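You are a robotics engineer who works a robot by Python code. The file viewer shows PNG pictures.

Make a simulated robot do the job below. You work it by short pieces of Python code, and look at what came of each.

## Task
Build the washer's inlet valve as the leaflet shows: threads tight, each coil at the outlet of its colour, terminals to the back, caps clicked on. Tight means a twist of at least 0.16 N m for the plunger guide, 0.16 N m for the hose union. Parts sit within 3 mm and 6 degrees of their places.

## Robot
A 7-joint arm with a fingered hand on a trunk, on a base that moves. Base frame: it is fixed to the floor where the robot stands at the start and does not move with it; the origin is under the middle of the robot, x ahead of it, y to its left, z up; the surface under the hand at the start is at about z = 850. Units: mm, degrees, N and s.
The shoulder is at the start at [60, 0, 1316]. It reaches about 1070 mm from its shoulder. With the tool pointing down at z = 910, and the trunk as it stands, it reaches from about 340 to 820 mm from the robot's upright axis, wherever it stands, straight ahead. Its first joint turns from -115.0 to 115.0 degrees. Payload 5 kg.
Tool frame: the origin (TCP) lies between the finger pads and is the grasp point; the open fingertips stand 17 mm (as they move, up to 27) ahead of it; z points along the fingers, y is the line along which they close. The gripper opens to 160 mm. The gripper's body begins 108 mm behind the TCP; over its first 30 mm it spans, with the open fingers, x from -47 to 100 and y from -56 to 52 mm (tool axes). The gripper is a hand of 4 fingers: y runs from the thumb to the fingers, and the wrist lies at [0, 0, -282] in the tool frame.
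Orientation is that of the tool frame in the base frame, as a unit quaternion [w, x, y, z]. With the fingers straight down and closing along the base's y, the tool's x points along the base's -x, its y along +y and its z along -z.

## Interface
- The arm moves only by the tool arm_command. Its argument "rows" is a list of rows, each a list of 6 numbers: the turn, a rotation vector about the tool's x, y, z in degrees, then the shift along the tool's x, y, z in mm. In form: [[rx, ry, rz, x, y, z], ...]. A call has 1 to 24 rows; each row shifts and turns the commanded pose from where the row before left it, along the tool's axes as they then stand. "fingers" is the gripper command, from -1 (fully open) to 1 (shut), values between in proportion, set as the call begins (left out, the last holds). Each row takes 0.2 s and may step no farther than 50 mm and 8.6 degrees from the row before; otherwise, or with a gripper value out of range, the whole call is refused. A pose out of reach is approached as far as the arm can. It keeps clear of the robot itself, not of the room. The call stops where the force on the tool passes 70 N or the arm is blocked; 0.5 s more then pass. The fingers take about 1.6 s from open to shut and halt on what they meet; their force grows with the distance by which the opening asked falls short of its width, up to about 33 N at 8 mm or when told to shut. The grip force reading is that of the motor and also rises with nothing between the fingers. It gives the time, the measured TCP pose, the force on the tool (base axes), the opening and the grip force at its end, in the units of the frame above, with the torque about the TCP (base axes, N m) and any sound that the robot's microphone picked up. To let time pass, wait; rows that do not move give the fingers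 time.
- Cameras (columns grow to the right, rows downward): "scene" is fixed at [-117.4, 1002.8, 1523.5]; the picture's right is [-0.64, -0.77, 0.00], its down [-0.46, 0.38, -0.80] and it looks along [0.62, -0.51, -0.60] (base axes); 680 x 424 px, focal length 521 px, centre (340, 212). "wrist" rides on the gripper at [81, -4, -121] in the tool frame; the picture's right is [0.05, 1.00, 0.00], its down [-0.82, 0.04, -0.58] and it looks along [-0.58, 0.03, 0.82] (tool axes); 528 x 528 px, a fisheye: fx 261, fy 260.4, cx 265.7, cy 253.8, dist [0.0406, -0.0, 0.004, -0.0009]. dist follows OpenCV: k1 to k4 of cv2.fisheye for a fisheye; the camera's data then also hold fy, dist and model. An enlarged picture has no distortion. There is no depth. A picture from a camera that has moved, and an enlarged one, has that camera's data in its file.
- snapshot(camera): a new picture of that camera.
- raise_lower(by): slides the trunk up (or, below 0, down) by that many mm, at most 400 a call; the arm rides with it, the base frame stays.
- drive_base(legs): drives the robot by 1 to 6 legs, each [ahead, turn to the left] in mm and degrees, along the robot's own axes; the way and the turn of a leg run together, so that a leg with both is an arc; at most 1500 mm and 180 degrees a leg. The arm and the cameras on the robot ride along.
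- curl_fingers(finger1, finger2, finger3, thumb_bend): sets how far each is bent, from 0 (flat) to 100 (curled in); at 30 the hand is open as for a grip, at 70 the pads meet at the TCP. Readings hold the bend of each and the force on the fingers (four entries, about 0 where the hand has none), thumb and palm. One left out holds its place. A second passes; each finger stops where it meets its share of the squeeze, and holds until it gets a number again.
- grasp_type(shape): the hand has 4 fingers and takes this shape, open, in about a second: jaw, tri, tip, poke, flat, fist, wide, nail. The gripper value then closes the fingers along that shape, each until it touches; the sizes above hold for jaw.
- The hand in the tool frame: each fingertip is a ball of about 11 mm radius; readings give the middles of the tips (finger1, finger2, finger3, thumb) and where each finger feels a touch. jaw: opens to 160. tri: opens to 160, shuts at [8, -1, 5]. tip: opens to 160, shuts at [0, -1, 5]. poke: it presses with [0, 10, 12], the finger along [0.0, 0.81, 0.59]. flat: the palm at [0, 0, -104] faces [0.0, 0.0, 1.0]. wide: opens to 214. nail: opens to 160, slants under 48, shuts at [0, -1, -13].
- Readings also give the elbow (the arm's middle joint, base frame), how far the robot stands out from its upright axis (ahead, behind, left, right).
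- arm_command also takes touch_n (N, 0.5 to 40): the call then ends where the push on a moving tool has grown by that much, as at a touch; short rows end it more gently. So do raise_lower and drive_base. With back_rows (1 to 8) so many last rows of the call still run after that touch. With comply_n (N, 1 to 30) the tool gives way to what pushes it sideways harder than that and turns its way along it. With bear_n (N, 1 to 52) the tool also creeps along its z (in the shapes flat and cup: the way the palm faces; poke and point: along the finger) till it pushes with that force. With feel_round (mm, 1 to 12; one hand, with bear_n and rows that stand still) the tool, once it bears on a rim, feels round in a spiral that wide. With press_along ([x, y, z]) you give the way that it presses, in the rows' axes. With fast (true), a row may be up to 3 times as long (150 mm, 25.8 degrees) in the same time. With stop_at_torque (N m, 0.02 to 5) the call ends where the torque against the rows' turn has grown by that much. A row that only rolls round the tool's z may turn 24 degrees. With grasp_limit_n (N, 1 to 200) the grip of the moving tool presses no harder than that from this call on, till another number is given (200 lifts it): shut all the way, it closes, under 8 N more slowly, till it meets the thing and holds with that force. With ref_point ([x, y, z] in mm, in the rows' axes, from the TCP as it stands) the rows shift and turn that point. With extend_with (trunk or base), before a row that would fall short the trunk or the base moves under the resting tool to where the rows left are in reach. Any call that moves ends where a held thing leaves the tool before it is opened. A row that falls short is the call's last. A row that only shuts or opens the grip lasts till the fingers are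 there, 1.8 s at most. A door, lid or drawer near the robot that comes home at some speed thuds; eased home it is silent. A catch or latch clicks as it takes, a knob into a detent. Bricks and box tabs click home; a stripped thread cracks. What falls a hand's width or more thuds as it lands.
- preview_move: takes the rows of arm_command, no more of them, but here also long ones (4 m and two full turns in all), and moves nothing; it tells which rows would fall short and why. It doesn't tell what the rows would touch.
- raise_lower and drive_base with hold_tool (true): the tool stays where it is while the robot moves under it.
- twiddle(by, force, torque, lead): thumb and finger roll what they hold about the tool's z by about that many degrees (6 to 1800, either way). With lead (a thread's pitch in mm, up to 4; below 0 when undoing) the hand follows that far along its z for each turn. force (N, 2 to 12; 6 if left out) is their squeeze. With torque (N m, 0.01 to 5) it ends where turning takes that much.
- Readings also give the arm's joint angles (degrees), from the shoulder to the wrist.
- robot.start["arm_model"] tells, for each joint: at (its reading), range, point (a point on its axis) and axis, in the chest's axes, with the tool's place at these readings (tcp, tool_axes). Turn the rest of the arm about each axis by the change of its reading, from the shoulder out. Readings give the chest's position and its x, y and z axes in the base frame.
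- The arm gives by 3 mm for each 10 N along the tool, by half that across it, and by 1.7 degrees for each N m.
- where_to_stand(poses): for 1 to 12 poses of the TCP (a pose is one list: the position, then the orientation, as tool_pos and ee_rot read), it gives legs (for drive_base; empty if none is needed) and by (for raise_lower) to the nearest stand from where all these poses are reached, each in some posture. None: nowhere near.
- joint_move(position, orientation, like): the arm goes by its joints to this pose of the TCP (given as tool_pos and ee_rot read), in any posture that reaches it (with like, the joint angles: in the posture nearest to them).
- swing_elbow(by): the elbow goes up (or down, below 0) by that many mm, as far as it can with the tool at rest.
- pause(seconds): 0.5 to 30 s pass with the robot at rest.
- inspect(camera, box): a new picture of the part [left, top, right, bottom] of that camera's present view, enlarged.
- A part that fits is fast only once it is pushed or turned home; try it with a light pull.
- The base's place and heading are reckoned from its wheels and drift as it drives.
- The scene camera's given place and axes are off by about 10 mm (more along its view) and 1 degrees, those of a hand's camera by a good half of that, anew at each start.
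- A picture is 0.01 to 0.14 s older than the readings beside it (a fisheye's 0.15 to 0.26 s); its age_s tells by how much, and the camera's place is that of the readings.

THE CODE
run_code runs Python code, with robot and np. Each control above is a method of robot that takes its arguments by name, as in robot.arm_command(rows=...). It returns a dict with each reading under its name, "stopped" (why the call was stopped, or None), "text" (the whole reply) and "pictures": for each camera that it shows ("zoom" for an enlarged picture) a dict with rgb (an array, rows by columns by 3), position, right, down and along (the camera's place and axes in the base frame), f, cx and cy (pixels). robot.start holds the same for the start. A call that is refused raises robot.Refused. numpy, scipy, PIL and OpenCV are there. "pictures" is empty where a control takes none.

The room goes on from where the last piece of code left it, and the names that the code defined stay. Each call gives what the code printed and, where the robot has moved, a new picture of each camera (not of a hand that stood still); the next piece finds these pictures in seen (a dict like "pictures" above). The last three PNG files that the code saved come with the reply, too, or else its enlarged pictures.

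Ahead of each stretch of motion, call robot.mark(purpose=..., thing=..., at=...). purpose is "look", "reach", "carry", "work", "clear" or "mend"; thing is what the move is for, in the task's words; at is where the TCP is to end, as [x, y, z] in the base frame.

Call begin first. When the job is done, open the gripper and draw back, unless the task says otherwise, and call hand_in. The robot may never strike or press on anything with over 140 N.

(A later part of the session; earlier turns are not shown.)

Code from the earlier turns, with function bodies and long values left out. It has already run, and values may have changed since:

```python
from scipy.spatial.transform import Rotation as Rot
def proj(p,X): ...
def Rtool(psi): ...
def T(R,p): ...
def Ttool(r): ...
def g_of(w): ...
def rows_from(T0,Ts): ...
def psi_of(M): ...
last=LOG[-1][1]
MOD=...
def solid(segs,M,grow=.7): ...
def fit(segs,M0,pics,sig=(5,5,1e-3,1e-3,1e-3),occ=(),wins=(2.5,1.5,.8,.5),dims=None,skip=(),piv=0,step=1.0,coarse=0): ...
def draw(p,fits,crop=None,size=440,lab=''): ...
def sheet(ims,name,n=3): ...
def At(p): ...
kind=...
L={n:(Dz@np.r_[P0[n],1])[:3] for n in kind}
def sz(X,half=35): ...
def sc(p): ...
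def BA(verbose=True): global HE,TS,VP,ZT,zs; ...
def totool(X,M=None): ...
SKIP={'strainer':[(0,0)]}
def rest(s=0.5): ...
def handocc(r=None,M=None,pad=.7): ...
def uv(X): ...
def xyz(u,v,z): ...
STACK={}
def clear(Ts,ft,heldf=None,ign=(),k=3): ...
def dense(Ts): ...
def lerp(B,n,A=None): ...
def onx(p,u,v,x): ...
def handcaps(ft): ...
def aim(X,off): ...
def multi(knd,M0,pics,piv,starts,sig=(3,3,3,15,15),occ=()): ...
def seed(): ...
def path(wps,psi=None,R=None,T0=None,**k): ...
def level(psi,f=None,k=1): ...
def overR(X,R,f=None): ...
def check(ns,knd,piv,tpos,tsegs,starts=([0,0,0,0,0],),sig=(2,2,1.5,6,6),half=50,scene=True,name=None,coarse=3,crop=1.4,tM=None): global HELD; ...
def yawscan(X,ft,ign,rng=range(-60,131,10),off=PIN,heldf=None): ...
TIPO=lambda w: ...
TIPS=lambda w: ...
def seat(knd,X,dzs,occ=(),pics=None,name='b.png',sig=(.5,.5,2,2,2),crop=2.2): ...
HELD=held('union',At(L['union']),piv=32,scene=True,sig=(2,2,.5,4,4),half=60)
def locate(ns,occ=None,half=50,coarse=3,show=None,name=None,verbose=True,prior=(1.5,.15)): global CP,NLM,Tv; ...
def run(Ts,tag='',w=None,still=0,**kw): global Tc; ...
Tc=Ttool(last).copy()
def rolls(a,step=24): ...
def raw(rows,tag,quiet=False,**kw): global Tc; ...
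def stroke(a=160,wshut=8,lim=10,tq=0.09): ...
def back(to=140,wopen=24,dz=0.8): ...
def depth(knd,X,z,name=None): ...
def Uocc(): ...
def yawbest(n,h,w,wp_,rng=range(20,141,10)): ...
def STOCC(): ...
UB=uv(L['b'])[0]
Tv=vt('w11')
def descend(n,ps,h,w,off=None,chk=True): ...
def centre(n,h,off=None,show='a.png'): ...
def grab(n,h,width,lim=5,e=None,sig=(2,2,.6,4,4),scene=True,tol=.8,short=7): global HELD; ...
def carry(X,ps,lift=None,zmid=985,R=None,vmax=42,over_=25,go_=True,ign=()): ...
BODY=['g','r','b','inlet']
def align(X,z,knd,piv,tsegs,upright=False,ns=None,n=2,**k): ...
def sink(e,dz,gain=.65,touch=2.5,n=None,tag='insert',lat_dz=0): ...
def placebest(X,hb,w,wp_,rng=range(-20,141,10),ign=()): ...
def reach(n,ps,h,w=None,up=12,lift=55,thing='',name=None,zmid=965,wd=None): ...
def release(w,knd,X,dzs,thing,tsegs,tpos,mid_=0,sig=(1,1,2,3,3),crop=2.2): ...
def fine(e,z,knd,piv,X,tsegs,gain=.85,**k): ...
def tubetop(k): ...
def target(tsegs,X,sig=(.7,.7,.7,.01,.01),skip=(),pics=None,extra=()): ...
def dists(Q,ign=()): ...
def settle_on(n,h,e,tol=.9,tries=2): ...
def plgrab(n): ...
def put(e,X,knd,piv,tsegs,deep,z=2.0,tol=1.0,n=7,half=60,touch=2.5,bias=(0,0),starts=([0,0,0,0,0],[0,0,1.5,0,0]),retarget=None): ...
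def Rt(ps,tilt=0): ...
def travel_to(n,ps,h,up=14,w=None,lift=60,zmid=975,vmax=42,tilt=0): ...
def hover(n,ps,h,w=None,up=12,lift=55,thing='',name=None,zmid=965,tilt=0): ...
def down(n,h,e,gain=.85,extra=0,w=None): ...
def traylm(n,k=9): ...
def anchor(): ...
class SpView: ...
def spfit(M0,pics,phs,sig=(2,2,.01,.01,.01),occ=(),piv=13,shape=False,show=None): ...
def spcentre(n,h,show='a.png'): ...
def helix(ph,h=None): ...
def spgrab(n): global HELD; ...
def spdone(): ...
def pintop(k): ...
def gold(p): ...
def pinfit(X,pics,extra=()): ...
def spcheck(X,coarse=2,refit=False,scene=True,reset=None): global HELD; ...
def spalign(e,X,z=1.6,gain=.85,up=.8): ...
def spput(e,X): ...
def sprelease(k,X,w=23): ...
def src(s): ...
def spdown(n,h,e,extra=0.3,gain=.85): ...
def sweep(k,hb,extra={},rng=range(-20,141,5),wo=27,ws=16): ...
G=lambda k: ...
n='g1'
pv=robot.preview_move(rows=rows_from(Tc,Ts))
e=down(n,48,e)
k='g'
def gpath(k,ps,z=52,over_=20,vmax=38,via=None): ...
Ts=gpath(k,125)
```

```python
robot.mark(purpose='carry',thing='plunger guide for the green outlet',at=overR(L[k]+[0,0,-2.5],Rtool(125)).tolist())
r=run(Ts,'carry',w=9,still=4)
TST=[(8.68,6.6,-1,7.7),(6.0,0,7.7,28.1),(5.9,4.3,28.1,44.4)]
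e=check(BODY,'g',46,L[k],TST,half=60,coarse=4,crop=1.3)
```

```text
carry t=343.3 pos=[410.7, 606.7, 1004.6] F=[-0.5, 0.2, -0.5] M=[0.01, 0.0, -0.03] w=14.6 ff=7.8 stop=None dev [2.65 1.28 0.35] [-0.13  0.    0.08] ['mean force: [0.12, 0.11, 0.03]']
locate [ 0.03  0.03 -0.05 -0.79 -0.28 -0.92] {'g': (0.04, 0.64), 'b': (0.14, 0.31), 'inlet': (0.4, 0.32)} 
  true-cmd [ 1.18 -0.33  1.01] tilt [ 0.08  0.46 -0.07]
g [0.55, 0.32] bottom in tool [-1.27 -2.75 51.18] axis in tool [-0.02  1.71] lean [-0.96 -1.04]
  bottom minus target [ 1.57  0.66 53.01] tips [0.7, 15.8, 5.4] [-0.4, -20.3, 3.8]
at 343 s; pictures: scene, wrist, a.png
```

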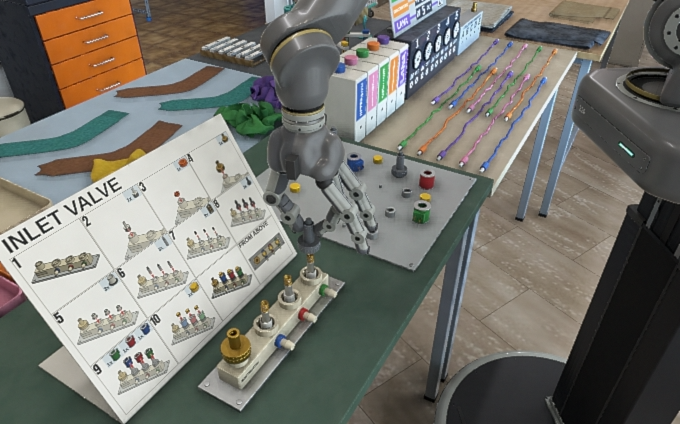

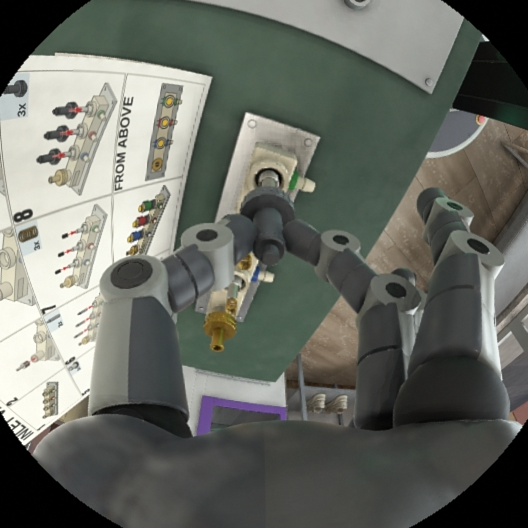

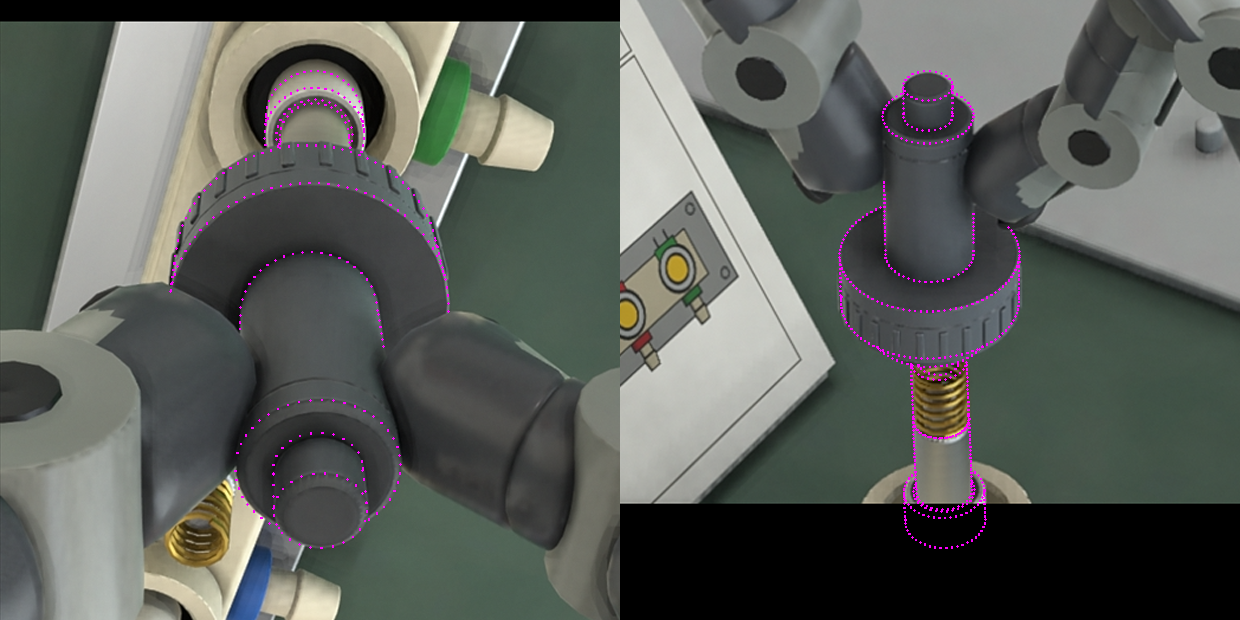

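```python
def gstep(e,z,gain=.8,up=.8,touch=2.5,first=0.,rows=None,chk=True,bias=(0,0)):
    a=HELD['M'][:3,2];Rw=Rot.from_rotvec(np.cross(a,[0,0,1.])*up).as_matrix();B=HELD['p']
    goal=B-np.r_[gain*(e[:2]-np.array(bias)),first];Tn=T(Rw@Tv[:3,:3],goal+Rw@(Tv[:3,3]-B));A=Tc@np.linalg.inv(Tv)@Tn
    Bm=A.copy();Bm[2,3]-=e[2]-first-z
    r=run(lerp(A,1)+lerp(Bm,rows or max(1,int(np.ceil((e[2]-first-z)/4))),A),'lower',touch_n=touch);rest(.7)
    if chk: return check(BODY,'g',46,L[k],TST,half=60,coarse=2,crop=1.3)
e=gstep(e,38,first=3)
```

```text
lower t=344.7 pos=[408.1, 606.7, 990.0] F=[-0.1, 0.1, -0.5] M=[0.01, -0.04, 0.02] w=14.6 ff=8.0 stop=None dev [0.61 1.09 0.72] [ 0.   -0.14  0.08] []
rest t=345.4 pos=[408.4, 606.8, 990.2] F=[0.0, 0.0, -0.4] M=[-0.03, 0.05, 0.0] w=14.6 ff=7.8 stop=None
locate [-0.02 -0.01 -0.08 -0.08  0.13 -0.45] {'g': (0.02, 0.66), 'r': (0.15, 0.64), 'b': (0.01, 0.43)} 
  true-cmd [ 0.87 -0.27  0.38] tilt [-0.92  1.03  0.01]
g [0.63, 0.3] bottom in tool [-1.75 -2.75 51.21] axis in tool [0.58 1.75] lean [-0.08 -0.56]
  bottom minus target [-0.1   0.42 37.34] tips [0.7, 15.8, 5.4] [-0.4, -20.3, 3.8]
at 345 s; pictures: scene, wrist, a.png
```

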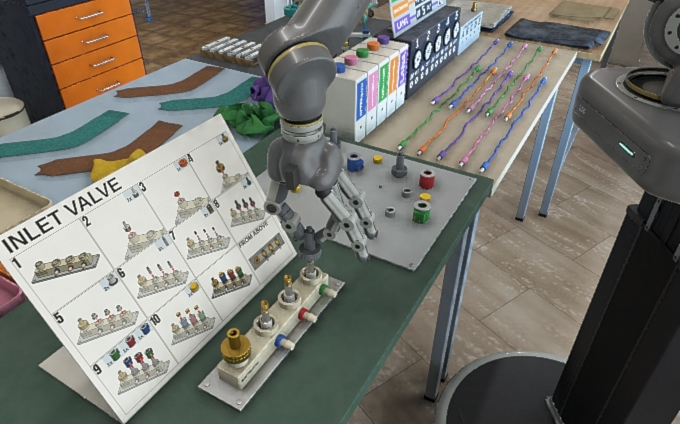

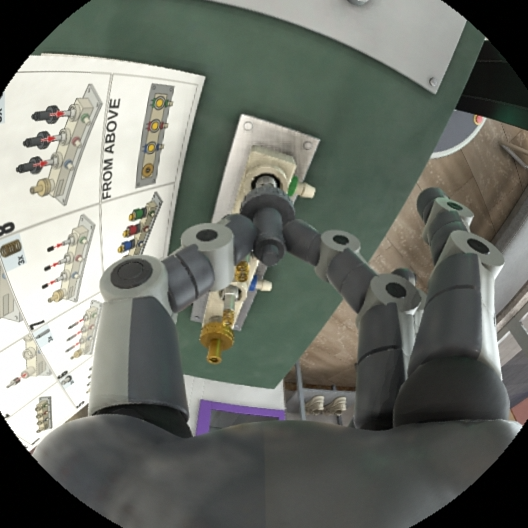

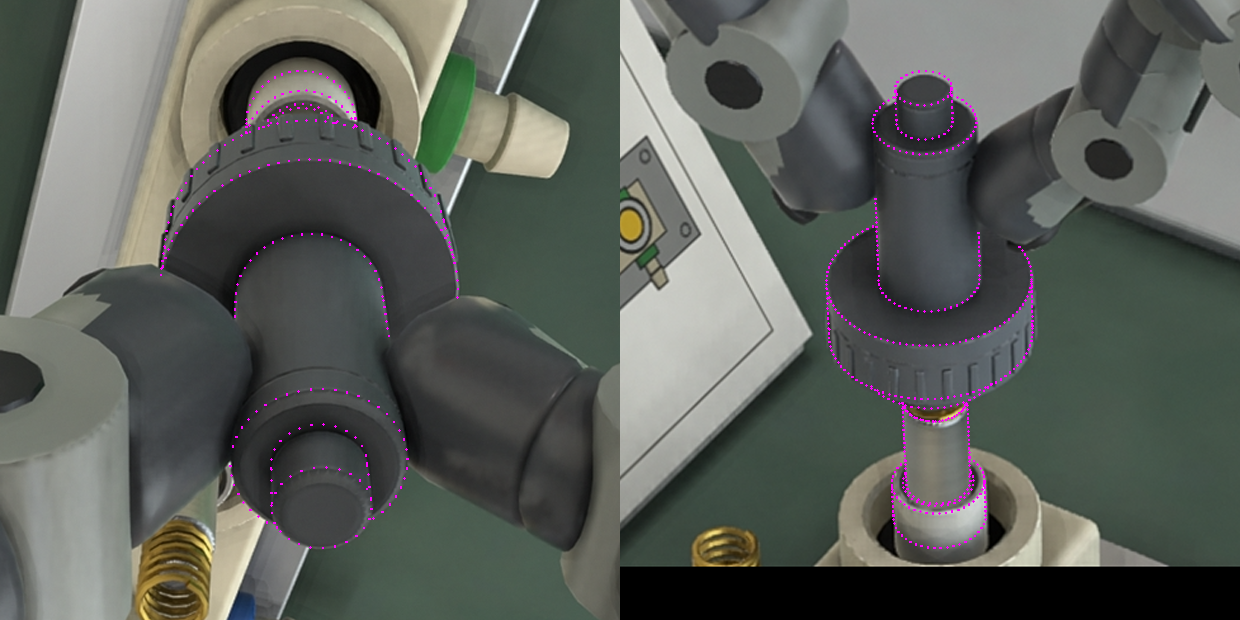

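```python
e=gstep(e,11,gain=.5,up=0,touch=2.0)
```

```text
lower t=347.4 pos=[407.6, 607.4, 963.1] F=[0.3, 0.9, 0.4] M=[0.06, 0.0, -0.02] w=14.6 ff=8.4 stop=None dev [0.06 2.   0.15] [ 0.   -0.14  0.08] []
rest t=348.1 pos=[407.6, 607.6, 963.4] F=[-0.8, 0.5, 0.4] M=[0.0, -0.01, 0.02] w=14.6 ff=8.3 stop=None
locate [-0.01 -0.01  0.02  0.18  0.24  0.14] {'g': (0.02, 0.59), 'r': (0.12, 0.81), 'b': (0.02, 0.63)} 
  true-cmd [ 0.01 -0.51  0.1 ] tilt [-0.8   0.87  0.01]
g [0.61, 0.31] bottom in tool [-1.83 -2.63 51.34] axis in tool [0.52 1.61] lean [-0.15 -0.55]
  bottom minus target [-0.92  0.07 10.59] tips [0.7, 15.8, 5.4] [-0.4, -20.3, 3.8]
at 348 s; pictures: scene, wrist, a.png
```

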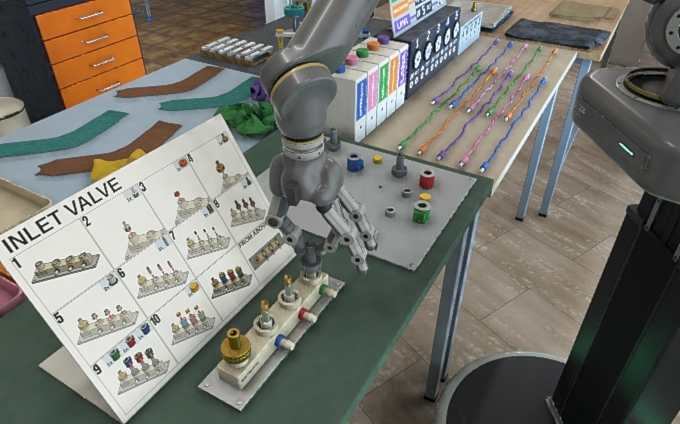

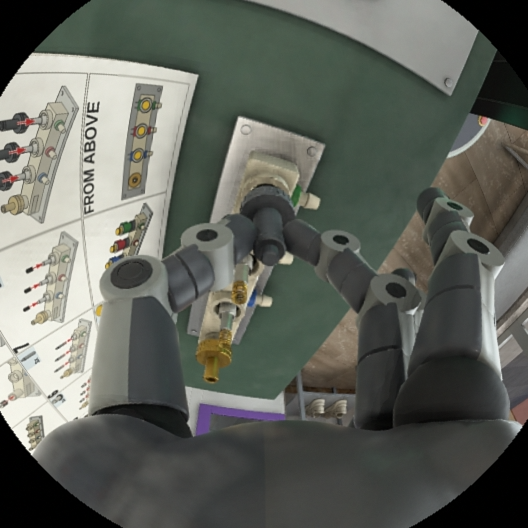

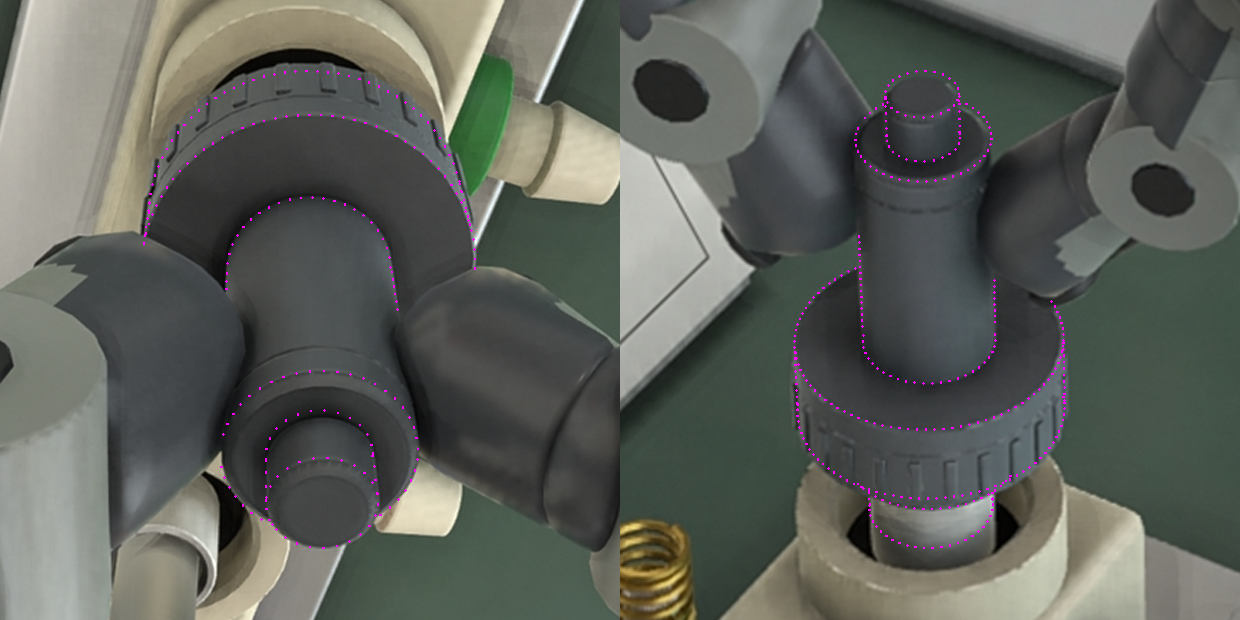

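```python
e=gstep(e,-5,gain=.85,up=.7,touch=3.0,rows=7)
```

```text
lower t=350.3 pos=[409.4, 607.6, 950.7] F=[-0.5, -0.6, 2.2] M=[0.01, 0.03, -0.02] w=14.6 ff=7.8 stop=stopped in row 8: the force on the tool changed by as much as was asked; the commanded pose now lies on the row's line, as far along as the tool got dev [0.99 1.92 0.45] [-0.07  0.12 -0.02] []
rest t=351.0 pos=[409.7, 607.3, 950.8] F=[-1.9, 1.4, 0.7] M=[-0.01, 0.02, 0.03] w=14.6 ff=7.7 stop=None
locate [-0.01 -0.01  0.01  0.75 -0.32  0.42] {'g': (0.03, 0.78), 'r': (0.06, 0.64), 'b': (0.03, 0.65)} 
  true-cmd [ 0.78 -0.72  1.55] tilt [-1.23  1.23 -0.02]
g [0.58, 0.33] bottom in tool [-2.58 -2.42 50.73] axis in tool [1.08 1.62] lean [ 0.52 -0.59]
  bottom minus target [-0.18  0.26 -0.05] tips [0.7, 15.8, 5.4] [-0.4, -20.3, 3.8]
at 351 s; pictures: scene, wrist, a.png
```

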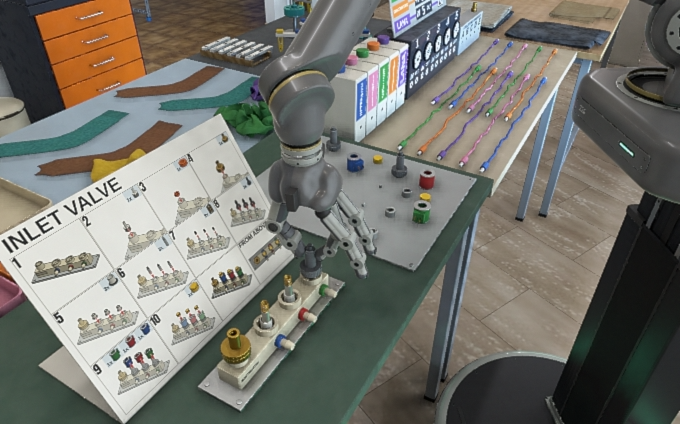

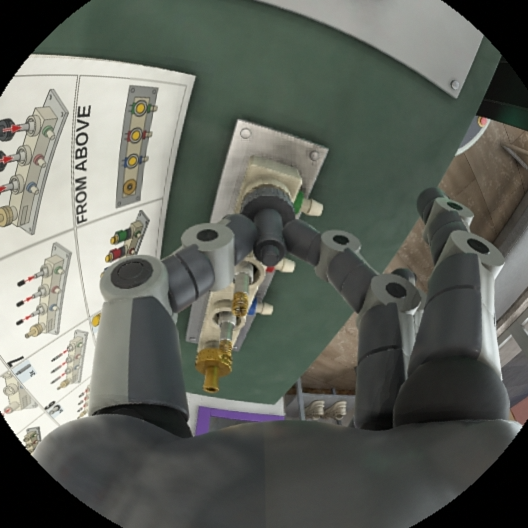

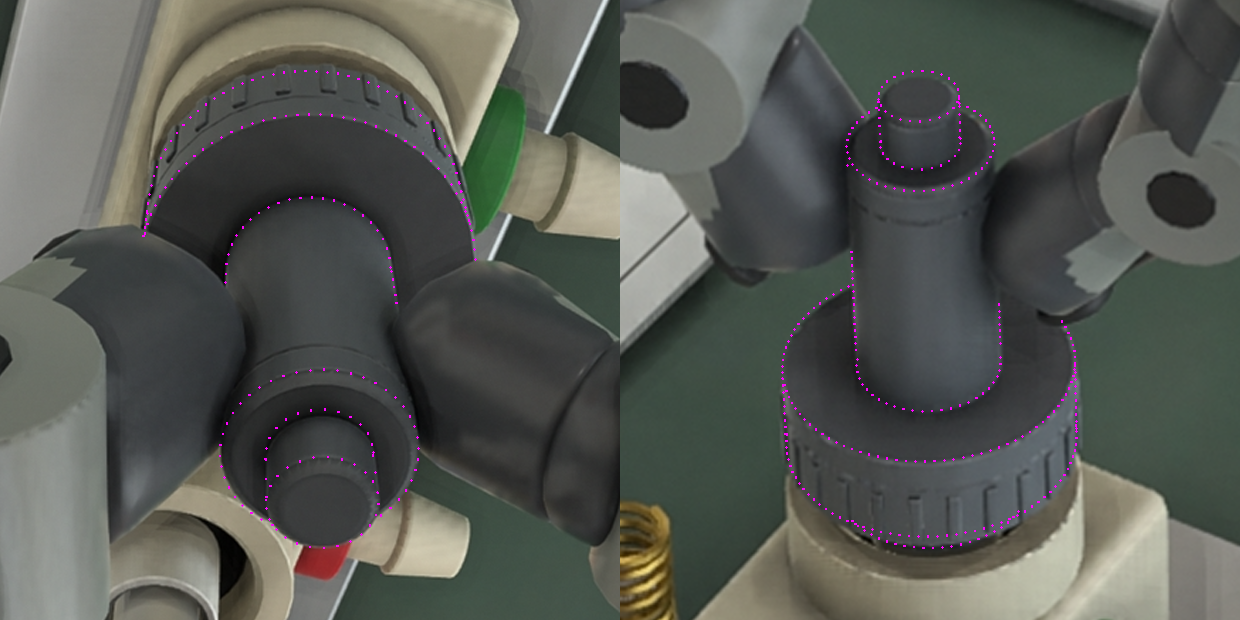

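```python
def gdepth(k,z,name='a.png',span=(0,-.9,.9),wr=False):
    X=L[k];q=sc(sz(X+[0,0,z+20]));M=Ttool(last);oc=handocc(M=M,pad=2.5);best=[]
    fs=fit(MOD['sock'],At(X),[q],sig=(.6,.6,.01,.01,.01),occ=oc+[solid(MOD['g'],At(X+[0,0,z]),.8)],wins=(.9,.6,.4),skip=SKIP['sock']);X=fs['p']
    for dz in span:
        f=fit(MOD['g'],At(X+[0,0,z+dz]),[q],sig=(.05,.05,2,.01,.01),occ=oc+[solid(MOD['sock'],At(X),.1)],wins=(.9,.6,.4));best.append((f['q'][0],f))
    f=max(best,key=lambda b:b[0])[1];d=f['p'][2]-X[2];print('   depth',round(d,2),[(round(b[1]['p'][2]-X[2],2),b[0]) for b in best],'sock',fs['p']-L[k],fs['q'])
    if name: sheet([draw(q,[f,fs],crop=1.2,size=700)],name)
    return d
d=gdepth('g',-1,span=(0,-.9,-1.8,.9))
print(last['text'])
```

```text
depth -0.03 [(np.float64(-1.0), 0.31), (np.float64(-1.47), 0.33), (np.float64(-2.56), 0.19), (np.float64(-0.03), 0.35)] sock [0.1  0.02 0.  ] [0.44]
time: 351.0
tool_pos: [409.7, 607.3, 950.8]
ee_rot: [0.018, 0.887, -0.462, -0.005]
ft_force: [-1.9, 1.4, 0.7]
mean force: [-1.26, 0.82, 0.9]
moment: [-0.01, 0.02, 0.03]
gripper_width: 14.6
finger_force: 7.7
shape: tip
bend: [27.0, 67.0, 27.0, 66.0]
finger forces: [0.0, 7.2, 0.0, 0.0, 6.3, 0.1]
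fingertips: [[31.0, 95.5, 4.9], [0.7, 15.8, 5.4], [-30.5, 94.9, 3.7], [-0.4, -20.3, 3.8]]
touch: [-, [-1.9, 7.9, 6.3], -, [-2.4, -9.3, 4.1]]
joint angles: [36.3, 61.0, 48.4, 101.6, -74.6, 57.8, -133.0]
elbow: [426.7, 307.7, 1481.0]
trunk travel left (down, up): [-925.0, 65.0]
robot x, y, heading: [72.1, 110.9, 55.7]
stands out: [676.0, 302.0, 345.0, 345.0]
chest position: [74.3, 111.3, 1316.7]
chest axes: [[0.56, 0.8285, 0.0], [-0.8285, 0.56, -0.0002], [-0.0001, 0.0001, 1.0]]
at 351 s; pictures: a.png
```

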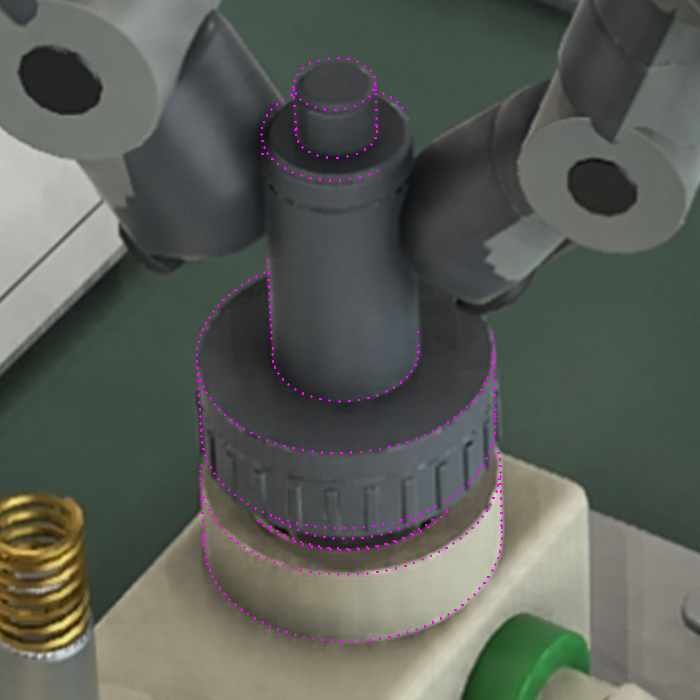

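```python
from scipy.ndimage import map_coordinates,gaussian_filter1d
def unwrap(p,X,r,zs,angs):
    a0=np.arctan2(*(p['position']-X)[[1,0]]);A=a0+np.radians(angs)
    P=np.array([[X+[r*np.cos(a),r*np.sin(a),z] for a in A] for z in zs]).reshape(-1,3)
    U=proj(p,P);g=p['rgb'].astype(float).mean(2)
    return map_coordinates(g,[U[:,1],U[:,0]],order=1,mode='nearest').reshape(len(zs),len(A))
def gprof(k,n=2,r=18.55):
    zs=np.arange(-14,30,.05);I=0
    for i in range(n):
        q=sc(sz(L[k]+[0,0,18]));I=I+unwrap(q,L[k],r,zs,np.arange(-35,36,1.))
    return zs,I.mean(1)/n,q
import matplotlib
zs,I,q=gprof('g')
dI=gaussian_filter1d(I,3,order=1)
from scipy.signal import find_peaks
print([(round(zs[i],2),round(dI[i],2)) for i in find_peaks(abs(dI),height=.25)[0]])
```

```text
Traceback (most recent call last):
  File "code146", line 12, in <module>
    import matplotlib
ModuleNotFoundError: No module named 'matplotlib'
at 351 s; pictures: none, as the robot has not moved
```

```python
from scipy.signal import find_peaks
def gedges(k,n=2):
    zs,I,q=gprof(k,n);dI=gaussian_filter1d(I,3,order=1);pk=find_peaks(abs(dI),height=.3)[0]
    E=[(round(float(zs[i]),2),round(float(dI[i]),2)) for i in pk];print('  edges',E);return E,q
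E,q=gedges('g');E,q=gedges('g')
im=unwrap(q,L['g'],18.55,np.arange(30,-14,-.1),np.arange(-80,81,.33));sheet([np.dstack([np.clip(im*1.5,0,255)]*3).astype(np.uint8)],'a.png')
```

```text
edges [(-13.7, -0.68), (-12.55, -0.58), (-11.7, 1.75), (-10.0, 0.43), (-8.35, 0.35), (-0.55, 0.69), (0.3, -4.28), (2.1, -0.58), (4.15, -0.84), (5.35, -0.85), (6.25, 2.49), (13.85, -0.46), (14.7, 0.62), (19.45, 0.33), (20.35, -1.62), (28.95, 0.36)]
  edges [(-13.7, -0.67), (-12.6, -0.58), (-11.7, 1.74), (-10.05, 0.44), (-8.35, 0.36), (-0.55, 0.69), (0.3, -4.28), (2.1, -0.56), (4.15, -0.83), (5.4, -0.84), (6.25, 2.48), (13.85, -0.47), (14.7, 0.61), (19.45, 0.31), (20.35, -1.6), (28.95, 0.36)]
at 351 s; pictures: a.png
```

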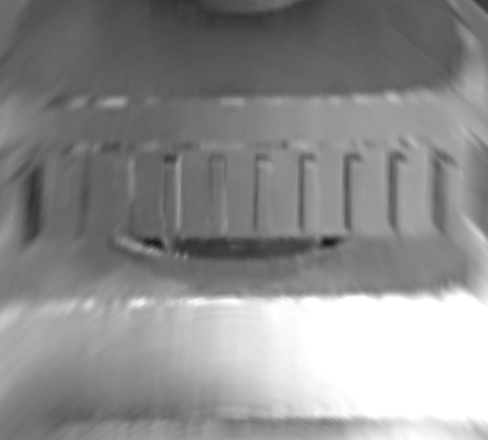

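```python
robot.mark(purpose='work',thing='plunger guide at the green outlet',at=Tc[:3,3].tolist())
r=raw([[0,0,x,0,0,0] for x in rolls(78)]+[[0]*6]*2,'turn',ref_point=[-1.7,-1.1,4.9],stop_at_torque=.1)
print(r['mean force'] if 'mean force' in r else '',r['fingertips'])
E,q=gedges('g');sheet([q['rgb']],'a.png')
```

```text
turn t=352.4 pos=[406.7, 608.8, 952.5] F=[-4.4, -1.7, -0.5] M=[0.02, 0.02, 0.05] w=14.1 ff=8.0 stop=None psi 46.6 j7 -57.2 [0.0, 8.5, 0.0] ['mean force: [-4.79, -1.99, -0.6]']
[-4.79, -1.99, -0.6] [[31.0, 95.5, 4.9], [-0.1, 16.8, 5.8], [-30.5, 94.9, 3.7], [-0.4, -20.3, 3.8]]
  edges [(-13.75, -0.49), (-12.5, -0.42), (-11.7, 1.1), (-10.05, 0.42), (-8.35, 0.32), (-0.6, 0.49), (0.3, -3.63), (1.95, -0.44), (4.05, -0.64), (5.1, -0.79), (5.9, 1.86), (13.5, -0.53), (14.3, 0.52), (19.15, 0.48), (20.0, -1.31), (28.5, 0.94), (29.4, 1.65)]
at 352 s; pictures: scene, wrist, a.png
```

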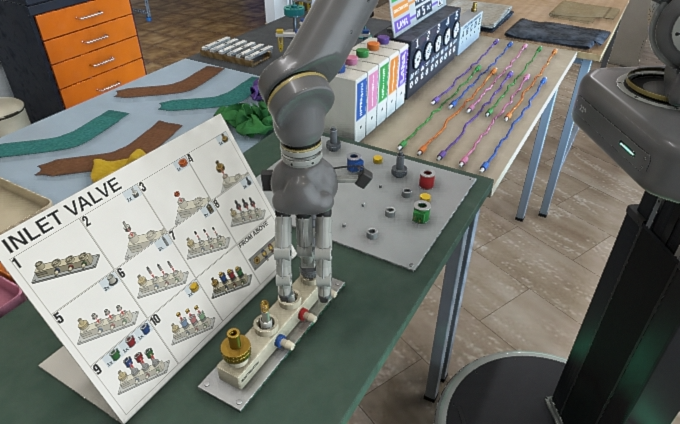

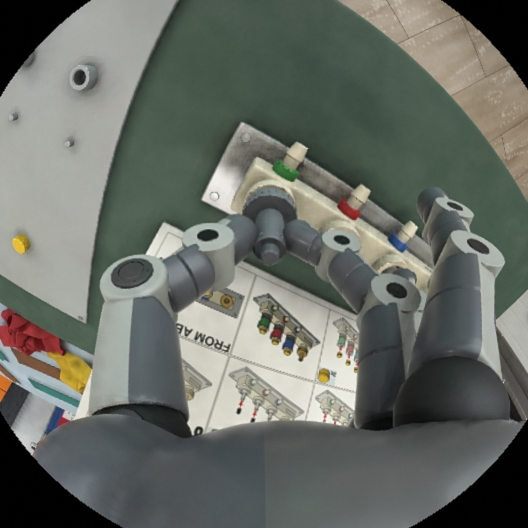

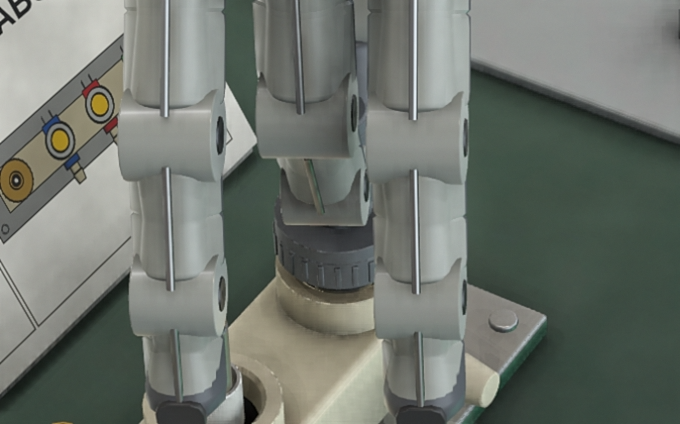

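```python
def gloc(k,d,verbose=False):
    STACK['gd_'+k]=(MOD['g'],L[k]+[0,0,d])
    locate(BODY,occ=handocc()+STOCC(),coarse=2,half=55,verbose=verbose)
    return Tv
def gerr(k,d,h):
    gloc(k,d);e=totool(L[k]+[0,0,d+h],Tv)-[0,-1.3,4.9];print('   lm',NLM,'grip point minus pinch',e,'tilt',np.degrees(Tv[:2,2]));return e
for to in(160,165,170,175):
    a=to-psi_of(Tc);print(to,robot.preview_move(rows=[[0,0,-x,0,0,0] for x in rolls(a)])['text'][:120])
e=gerr('g',-.4,46)
tl=Rot.from_matrix(Tv[:3,:3].T@Rtool(psi_of(Tv))).as_rotvec(degrees=True);print(tl)
```

```text
160 every row is in reach
fingertips at the last pose, as now bent (base frame): [[403.0, 509.0, 949.0], [402.0, 593.0, 946.
165 every row is in reach
fingertips at the last pose, as now bent (base frame): [[412.0, 509.0, 949.0], [403.0, 592.0, 946.
170 would fall short: row 7 (row 7: joint 7 at its end (1 is at the shoulder); short by 0.0 mm and 4.0 degrees; another post
175 would fall short: row 7 (row 7: joint 7 at its end (1 is at the shoulder); short by 2.0 mm and 8.0 degrees; another post
   lm 2 grip point minus pinch [-1.19 -0.04 -0.14] tilt [-1.12 -1.89]
[-0.48 -2.14  0.01]
at 352 s; pictures: scene, wrist, 1276_zoom.png, 1277_zoom.png, 1278_zoom.png
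```

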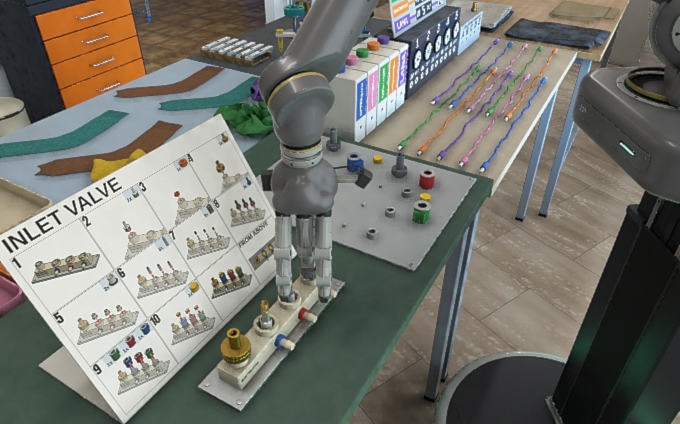

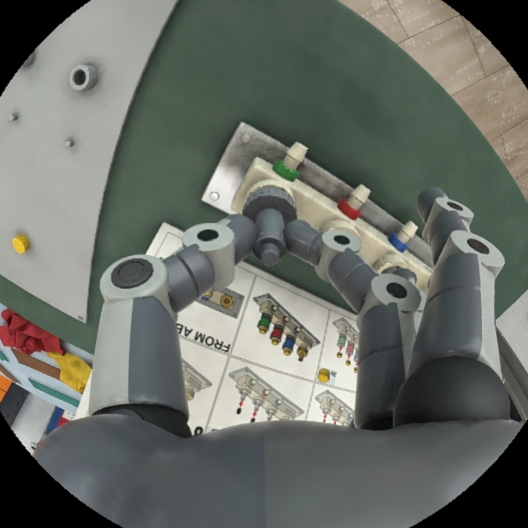

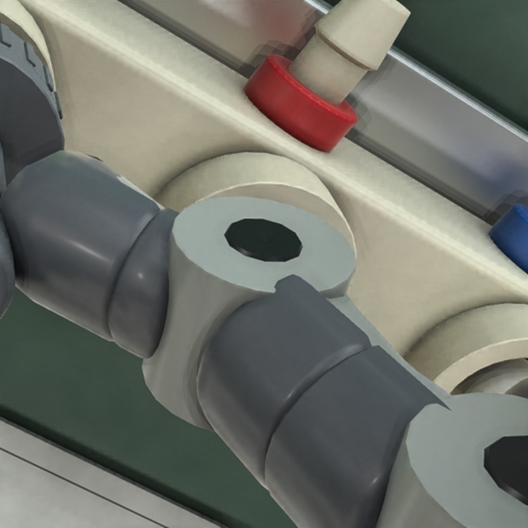

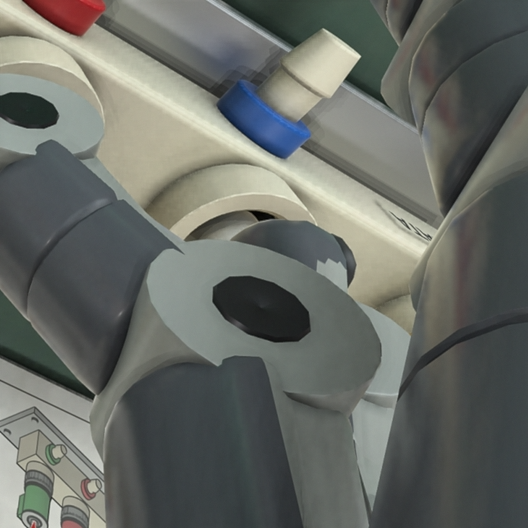

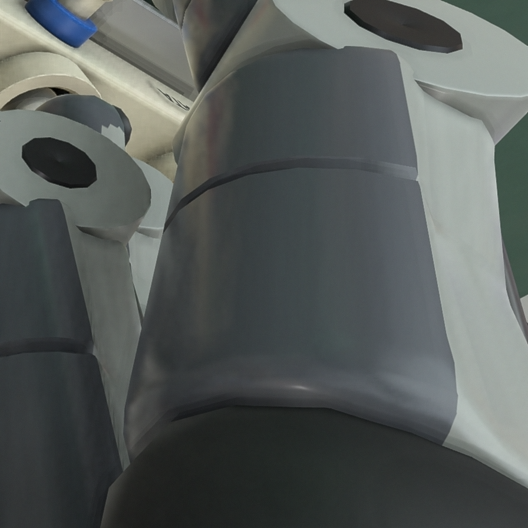

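```python
AXG=[0,-1.3,4.9]
def gback(to=162,wopen=28,dz=.5,pre=None,still=2):
    a=(to-psi_of(Tc))%360
    rows=[[0]*6]+([list(pre)] if pre is not None else [])+[[0,0,x,0,0,0] for x in rolls(-(a-4))]+[[0,0,-4,0,0,dz]]+[[0]*6]*still
    return raw(rows,'back',ref_point=AXG,fingers=g_of(wopen))
def gstroke(to=46,e=None,wshut=9,lim=10,tq=.1):
    a=(psi_of(Tc)-to)%360;pre=[] if e is None or np.hypot(*e[:2])<.8 else [[0,0,0,.8*e[0],.8*e[1],0]]
    r=raw(pre+[[0]*6]+[[0,0,x,0,0,0] for x in rolls(a)],'turn',ref_point=AXG,fingers=g_of(wshut),grasp_limit_n=lim,stop_at_torque=tq);return r
def gtop(k,exp,n=1):
    zs,I,q=gprof(k,n);dI=gaussian_filter1d(I,3,order=1);m=abs(zs-exp)<1.0;i=np.argmin(np.where(m,dI,9))
    m2=abs(zs-.3)<.8;j=np.argmin(np.where(m2,dI,9));print('   nut top',round(zs[i],2),round(dI[i],2),'rim',round(zs[j],2),round(dI[j],2));return zs[i],q
r=gback(pre=[*(tl[:2]*.9),0,-.5,0,0],dz=0)
e=gerr('g',-.4,46);top,q=gtop('g',20);sheet([q['rgb']],'a.png')
```

```text
back t=356.5 pos=[408.8, 608.2, 951.0] F=[-0.4, 0.1, 0.2] M=[0.0, 0.02, 0.01] w=28.3 ff=0.0 stop=None psi 161.8 j7 -167.0 [0.0, 0.0, 0.0] ['mean force: [0.43, -0.22, 0.56]']
   lm 1 grip point minus pinch [-1.48 -1.05 -0.08] tilt [-0.65  0.48]
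   nut top 20.0 -2.12 rim 0.3 -4.41
at 357 s; pictures: scene, wrist, a.png
```

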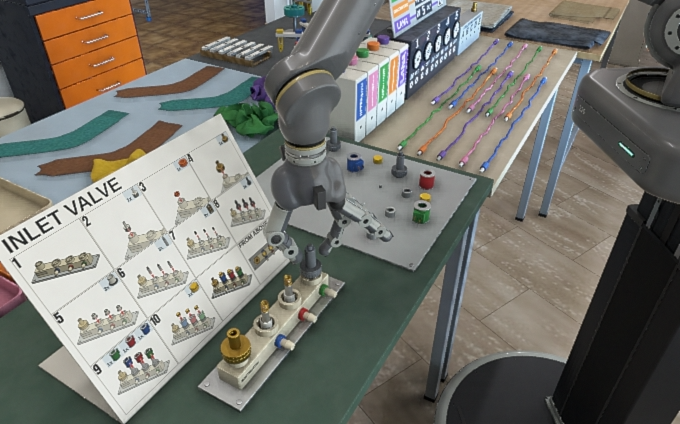

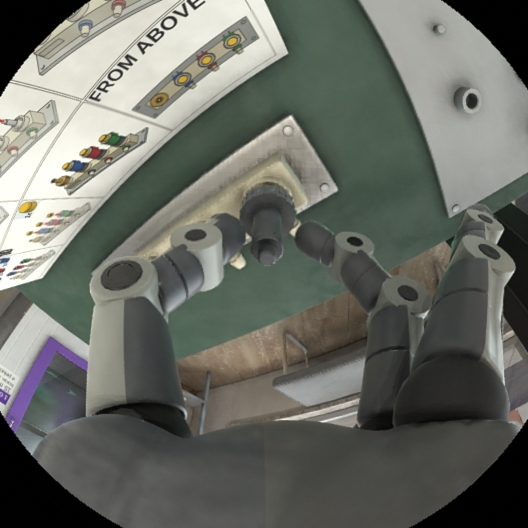

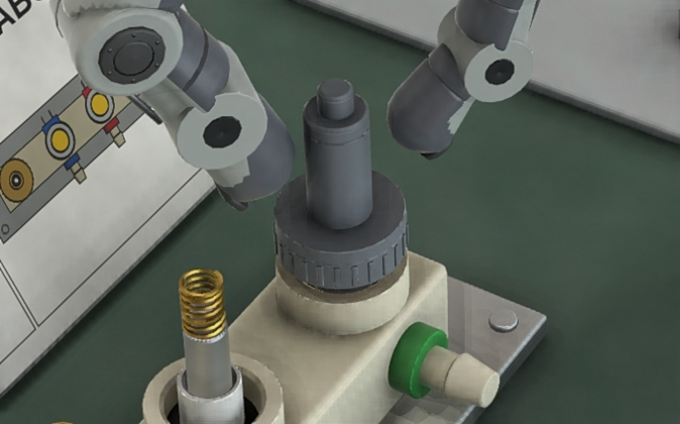

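```python
def gloc(k,d,verbose=False):
    nm='gd_'+k;STACK[nm]=(MOD['g'],L[k]+[0,0,d]);L[nm]=L[k]+[0,0,d];kind[nm]='g'
    locate(BODY+[m for m in('gd_g','gd_r','gd_b') if m in L],occ=handocc()+STOCC(),coarse=2,half=55,verbose=verbose)
    return Tv
e=gerr('g',top-20.4,46)
r=gstroke(46,e);print(r['fingertips'])
r=gback()
top,q=gtop('g',top-.55);e=gerr('g',top-20.4,46);sheet([q['rgb']],'a.png')
```

```text
lm 2 grip point minus pinch [-1.54 -0.99  0.77] tilt [-0.62  0.46]
turn t=358.6 pos=[407.2, 610.5, 952.4] F=[1.8, 0.9, 0.0] M=[0.02, 0.04, 0.03] w=15.1 ff=10.2 stop=None psi 45.6 j7 -61.5 [0.0, 7.0, 0.1] []
[[29.9, 100.0, 2.4], [0.0, 16.5, 5.6], [-29.7, 97.9, 3.0], [-0.4, -20.3, 3.6]]
back t=361.5 pos=[408.3, 609.0, 950.7] F=[-0.4, 0.5, -0.6] M=[0.0, 0.03, 0.03] w=27.8 ff=0.1 stop=None psi 161.9 j7 -168.9 [0.1, 0.1, 0.0] ['mean force: [0.16, -0.07, -0.11]']
   nut top 19.6 -1.84 rim 0.3 -4.53
   lm 2 grip point minus pinch [ 0.02 -0.28  0.19] tilt [-0.27  0.33]
at 362 s; pictures: scene, wrist, a.png
```

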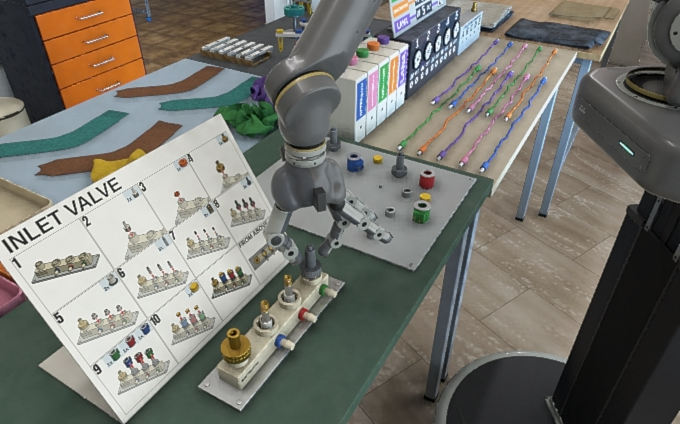

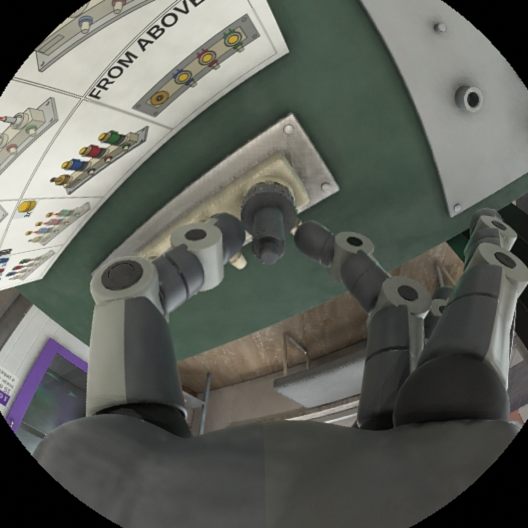

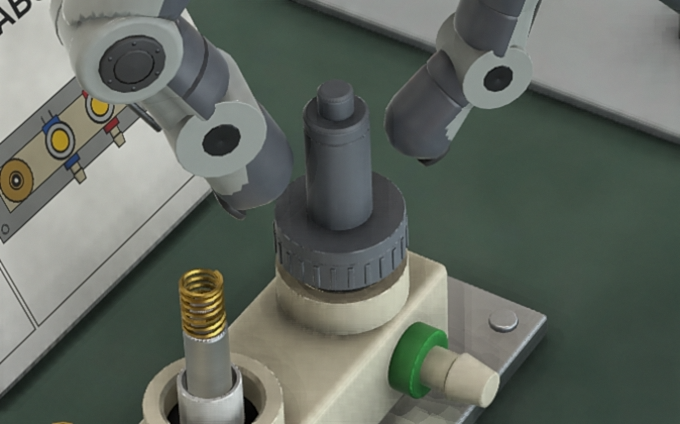

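```python
def gcycle(k,top,e,until=15.9,nmax=4,to=46,hi=162,h=46):
    for i in range(nmax):
        if top<until: break
        r=gstroke(to,e)
        if r['stopped']: print('STOP',r['stopped']);break
        a=hi-to;r=gback(hi,dz=a/360*1.6,still=1)
        t2,q=gtop(k,top-a/360*1.6);e=gerr(k,t2-20.4,h);dd=top-t2;top=t2
        if dd<.25: print('not sinking');break
    sheet([q['rgb']],'a.png');return top,e
top,e=gcycle('g',top,e,nmax=4)
```

```text
turn t=364.2 pos=[406.9, 610.4, 950.0] F=[1.4, -1.6, 0.3] M=[0.02, 0.05, -0.01] w=13.8 ff=9.8 stop=None psi 46.1 j7 -61.8 [0.1, 8.5, 0.0] []
back t=367.1 pos=[407.2, 609.2, 949.6] F=[0.1, -0.1, -0.3] M=[0.02, 0.0, 0.01] w=26.5 ff=0.1 stop=None psi 162.1 j7 -168.6 [0.0, 0.1, 0.0] []
   nut top 19.05 -1.77 rim 0.3 -4.56
   lm 2 grip point minus pinch [ 1.04 -0.3   1.15] tilt [-0.22  0.16]
turn t=369.8 pos=[406.9, 610.3, 950.0] F=[1.4, -3.4, -0.1] M=[-0.01, 0.02, 0.03] w=14.0 ff=10.0 stop=None psi 45.6 j7 -61.9 [0.0, 7.6, 0.1] []
back t=372.6 pos=[408.8, 607.7, 950.3] F=[0.3, 0.9, 0.5] M=[-0.02, -0.02, -0.02] w=27.5 ff=0.2 stop=None psi 162.1 j7 -168.5 [0.0, 0.0, 0.0] []
   nut top 18.45 -2.17 rim 0.3 -4.81
   lm 2 grip point minus pinch [ 0.08 -0.56  0.66] tilt [-0.16  0.34]
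turn t=375.0 pos=[408.1, 610.5, 949.1] F=[0.4, -1.5, 0.8] M=[-0.03, 0.03, 0.03] w=14.4 ff=9.9 stop=None psi 45.5 j7 -60.9 [0.0, 7.1, 0.0] []
back t=378.1 pos=[407.5, 608.6, 949.2] F=[0.6, -0.3, 0.3] M=[0.03, 0.0, 0.02] w=27.9 ff=0.1 stop=None psi 161.9 j7 -168.5 [0.0, 0.0, 0.0] []
   nut top 17.9 -1.79 rim 0.3 -5.05
   lm 2 grip point minus pinch [-0.17 -0.66  1.01] tilt [-0.35  0.13]
turn t=380.6 pos=[408.0, 610.0, 948.5] F=[-0.3, -2.0, 0.5] M=[0.01, 0.02, 0.04] w=15.0 ff=10.3 stop=None psi 45.9 j7 -61.5 [0.0, 8.4, 0.1] []
back t=383.4 pos=[407.8, 607.9, 947.2] F=[0.7, 0.0, 1.7] M=[0.03, 0.0, 0.01] w=28.0 ff=0.0 stop=None psi 162.4 j7 -168.9 [0.0, 0.0, 0.1] []
   nut top 17.35 -1.97 rim 0.3 -5.33
   lm 2 grip point minus pinch [ 0.01 -0.22  0.27] tilt [-0.36  0.23]
at 383 s; pictures: scene, wrist, a.png
```

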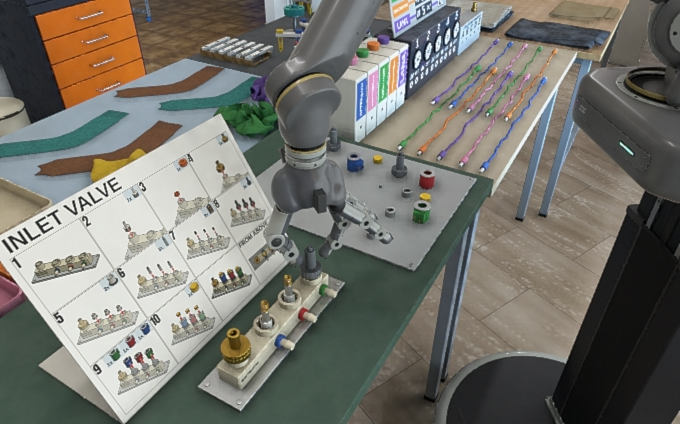

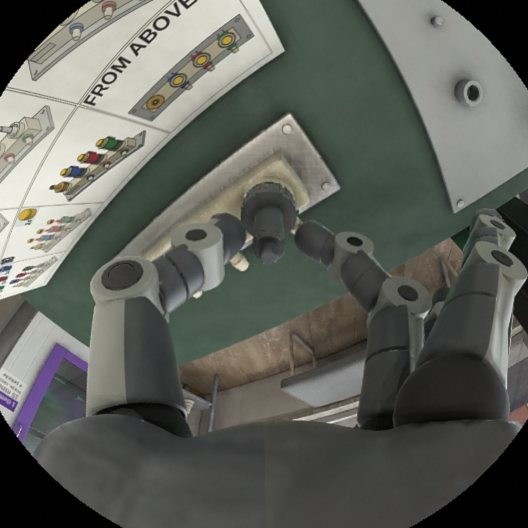

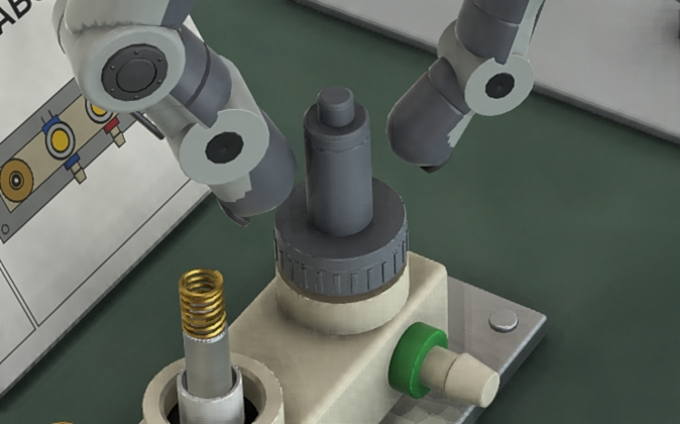

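```python
top,e=gcycle('g',top,e,until=15.5,nmax=4)
E,q=gedges('g')
```

```text
turn t=385.8 pos=[407.8, 610.3, 946.9] F=[-3.5, -1.3, 0.8] M=[0.01, 0.05, 0.01] w=15.6 ff=9.9 stop=None psi 45.8 j7 -61.3 [0.0, 8.8, 0.1] []
back t=389.7 pos=[406.7, 607.8, 947.5] F=[-0.1, -0.1, 0.4] M=[0.01, 0.0, 0.01] w=29.1 ff=0.0 stop=None psi 162.3 j7 -168.6 [0.1, 0.0, 0.1] []
   nut top 16.8 -2.01 rim 0.3 -5.64
   lm 2 grip point minus pinch [ 0.88 -0.51  0.73] tilt [-0.43  0.47]
turn t=392.6 pos=[407.7, 610.0, 948.1] F=[-0.6, -3.6, 0.3] M=[-0.02, 0.01, 0.02] w=15.2 ff=10.1 stop=None psi 45.8 j7 -61.2 [0.1, 7.9, 0.0] []
back t=395.3 pos=[409.0, 608.1, 948.3] F=[0.6, -0.2, 0.5] M=[0.01, 0.01, -0.04] w=29.0 ff=0.1 stop=None psi 162.5 j7 -169.0 [0.1, 0.0, 0.0] []
   nut top 16.2 -1.86 rim 0.3 -5.76
   lm 2 grip point minus pinch [-0.32 -0.32  1.44] tilt [-0.34  0.03]
turn t=397.7 pos=[406.8, 609.9, 948.2] F=[-1.9, -0.9, 0.2] M=[0.04, 0.03, 0.05] w=13.3 ff=9.7 stop=None psi 45.8 j7 -60.8 [0.0, 9.1, 0.0] []
back t=400.6 pos=[408.7, 609.2, 948.5] F=[-0.4, -0.1, 0.5] M=[-0.02, 0.02, 0.02] w=27.8 ff=0.0 stop=None psi 162.2 j7 -168.9 [0.0, 0.0, 0.1] []
   nut top 15.7 -2.14 rim 0.3 -5.68
   lm 2 grip point minus pinch [-0.63  0.15  1.91] tilt [-0.32  0.1 ]
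turn t=403.3 pos=[408.2, 609.9, 947.2] F=[-3.0, -3.7, 0.1] M=[-0.03, 0.04, 0.03] w=14.0 ff=9.9 stop=None psi 45.6 j7 -64.4 [0.0, 8.7, 0.0] []
back t=406.9 pos=[409.3, 607.7, 947.4] F=[-0.3, -0.1, -0.4] M=[-0.02, -0.01, 0.0] w=27.2 ff=0.1 stop=None psi 162.3 j7 -169.9 [0.0, 0.1, 0.1] []
   nut top 15.1 -1.76 rim 0.3 -6.11
   lm 2 grip point minus pinch [-1.26  0.35  1.28] tilt [-0.31  0.26]
  edges [(-13.75, -0.62), (-12.65, -0.53), (-11.75, 2.06), (-10.0, 0.43), (-8.35, 0.34), (0.3, -6.13), (1.15, 1.56), (8.65, -0.45), (9.6, 0.46), (10.7, -0.31), (14.2, 0.5), (15.1, -1.75), (23.75, 0.42)]
at 407 s; pictures: scene, wrist, a.png
```

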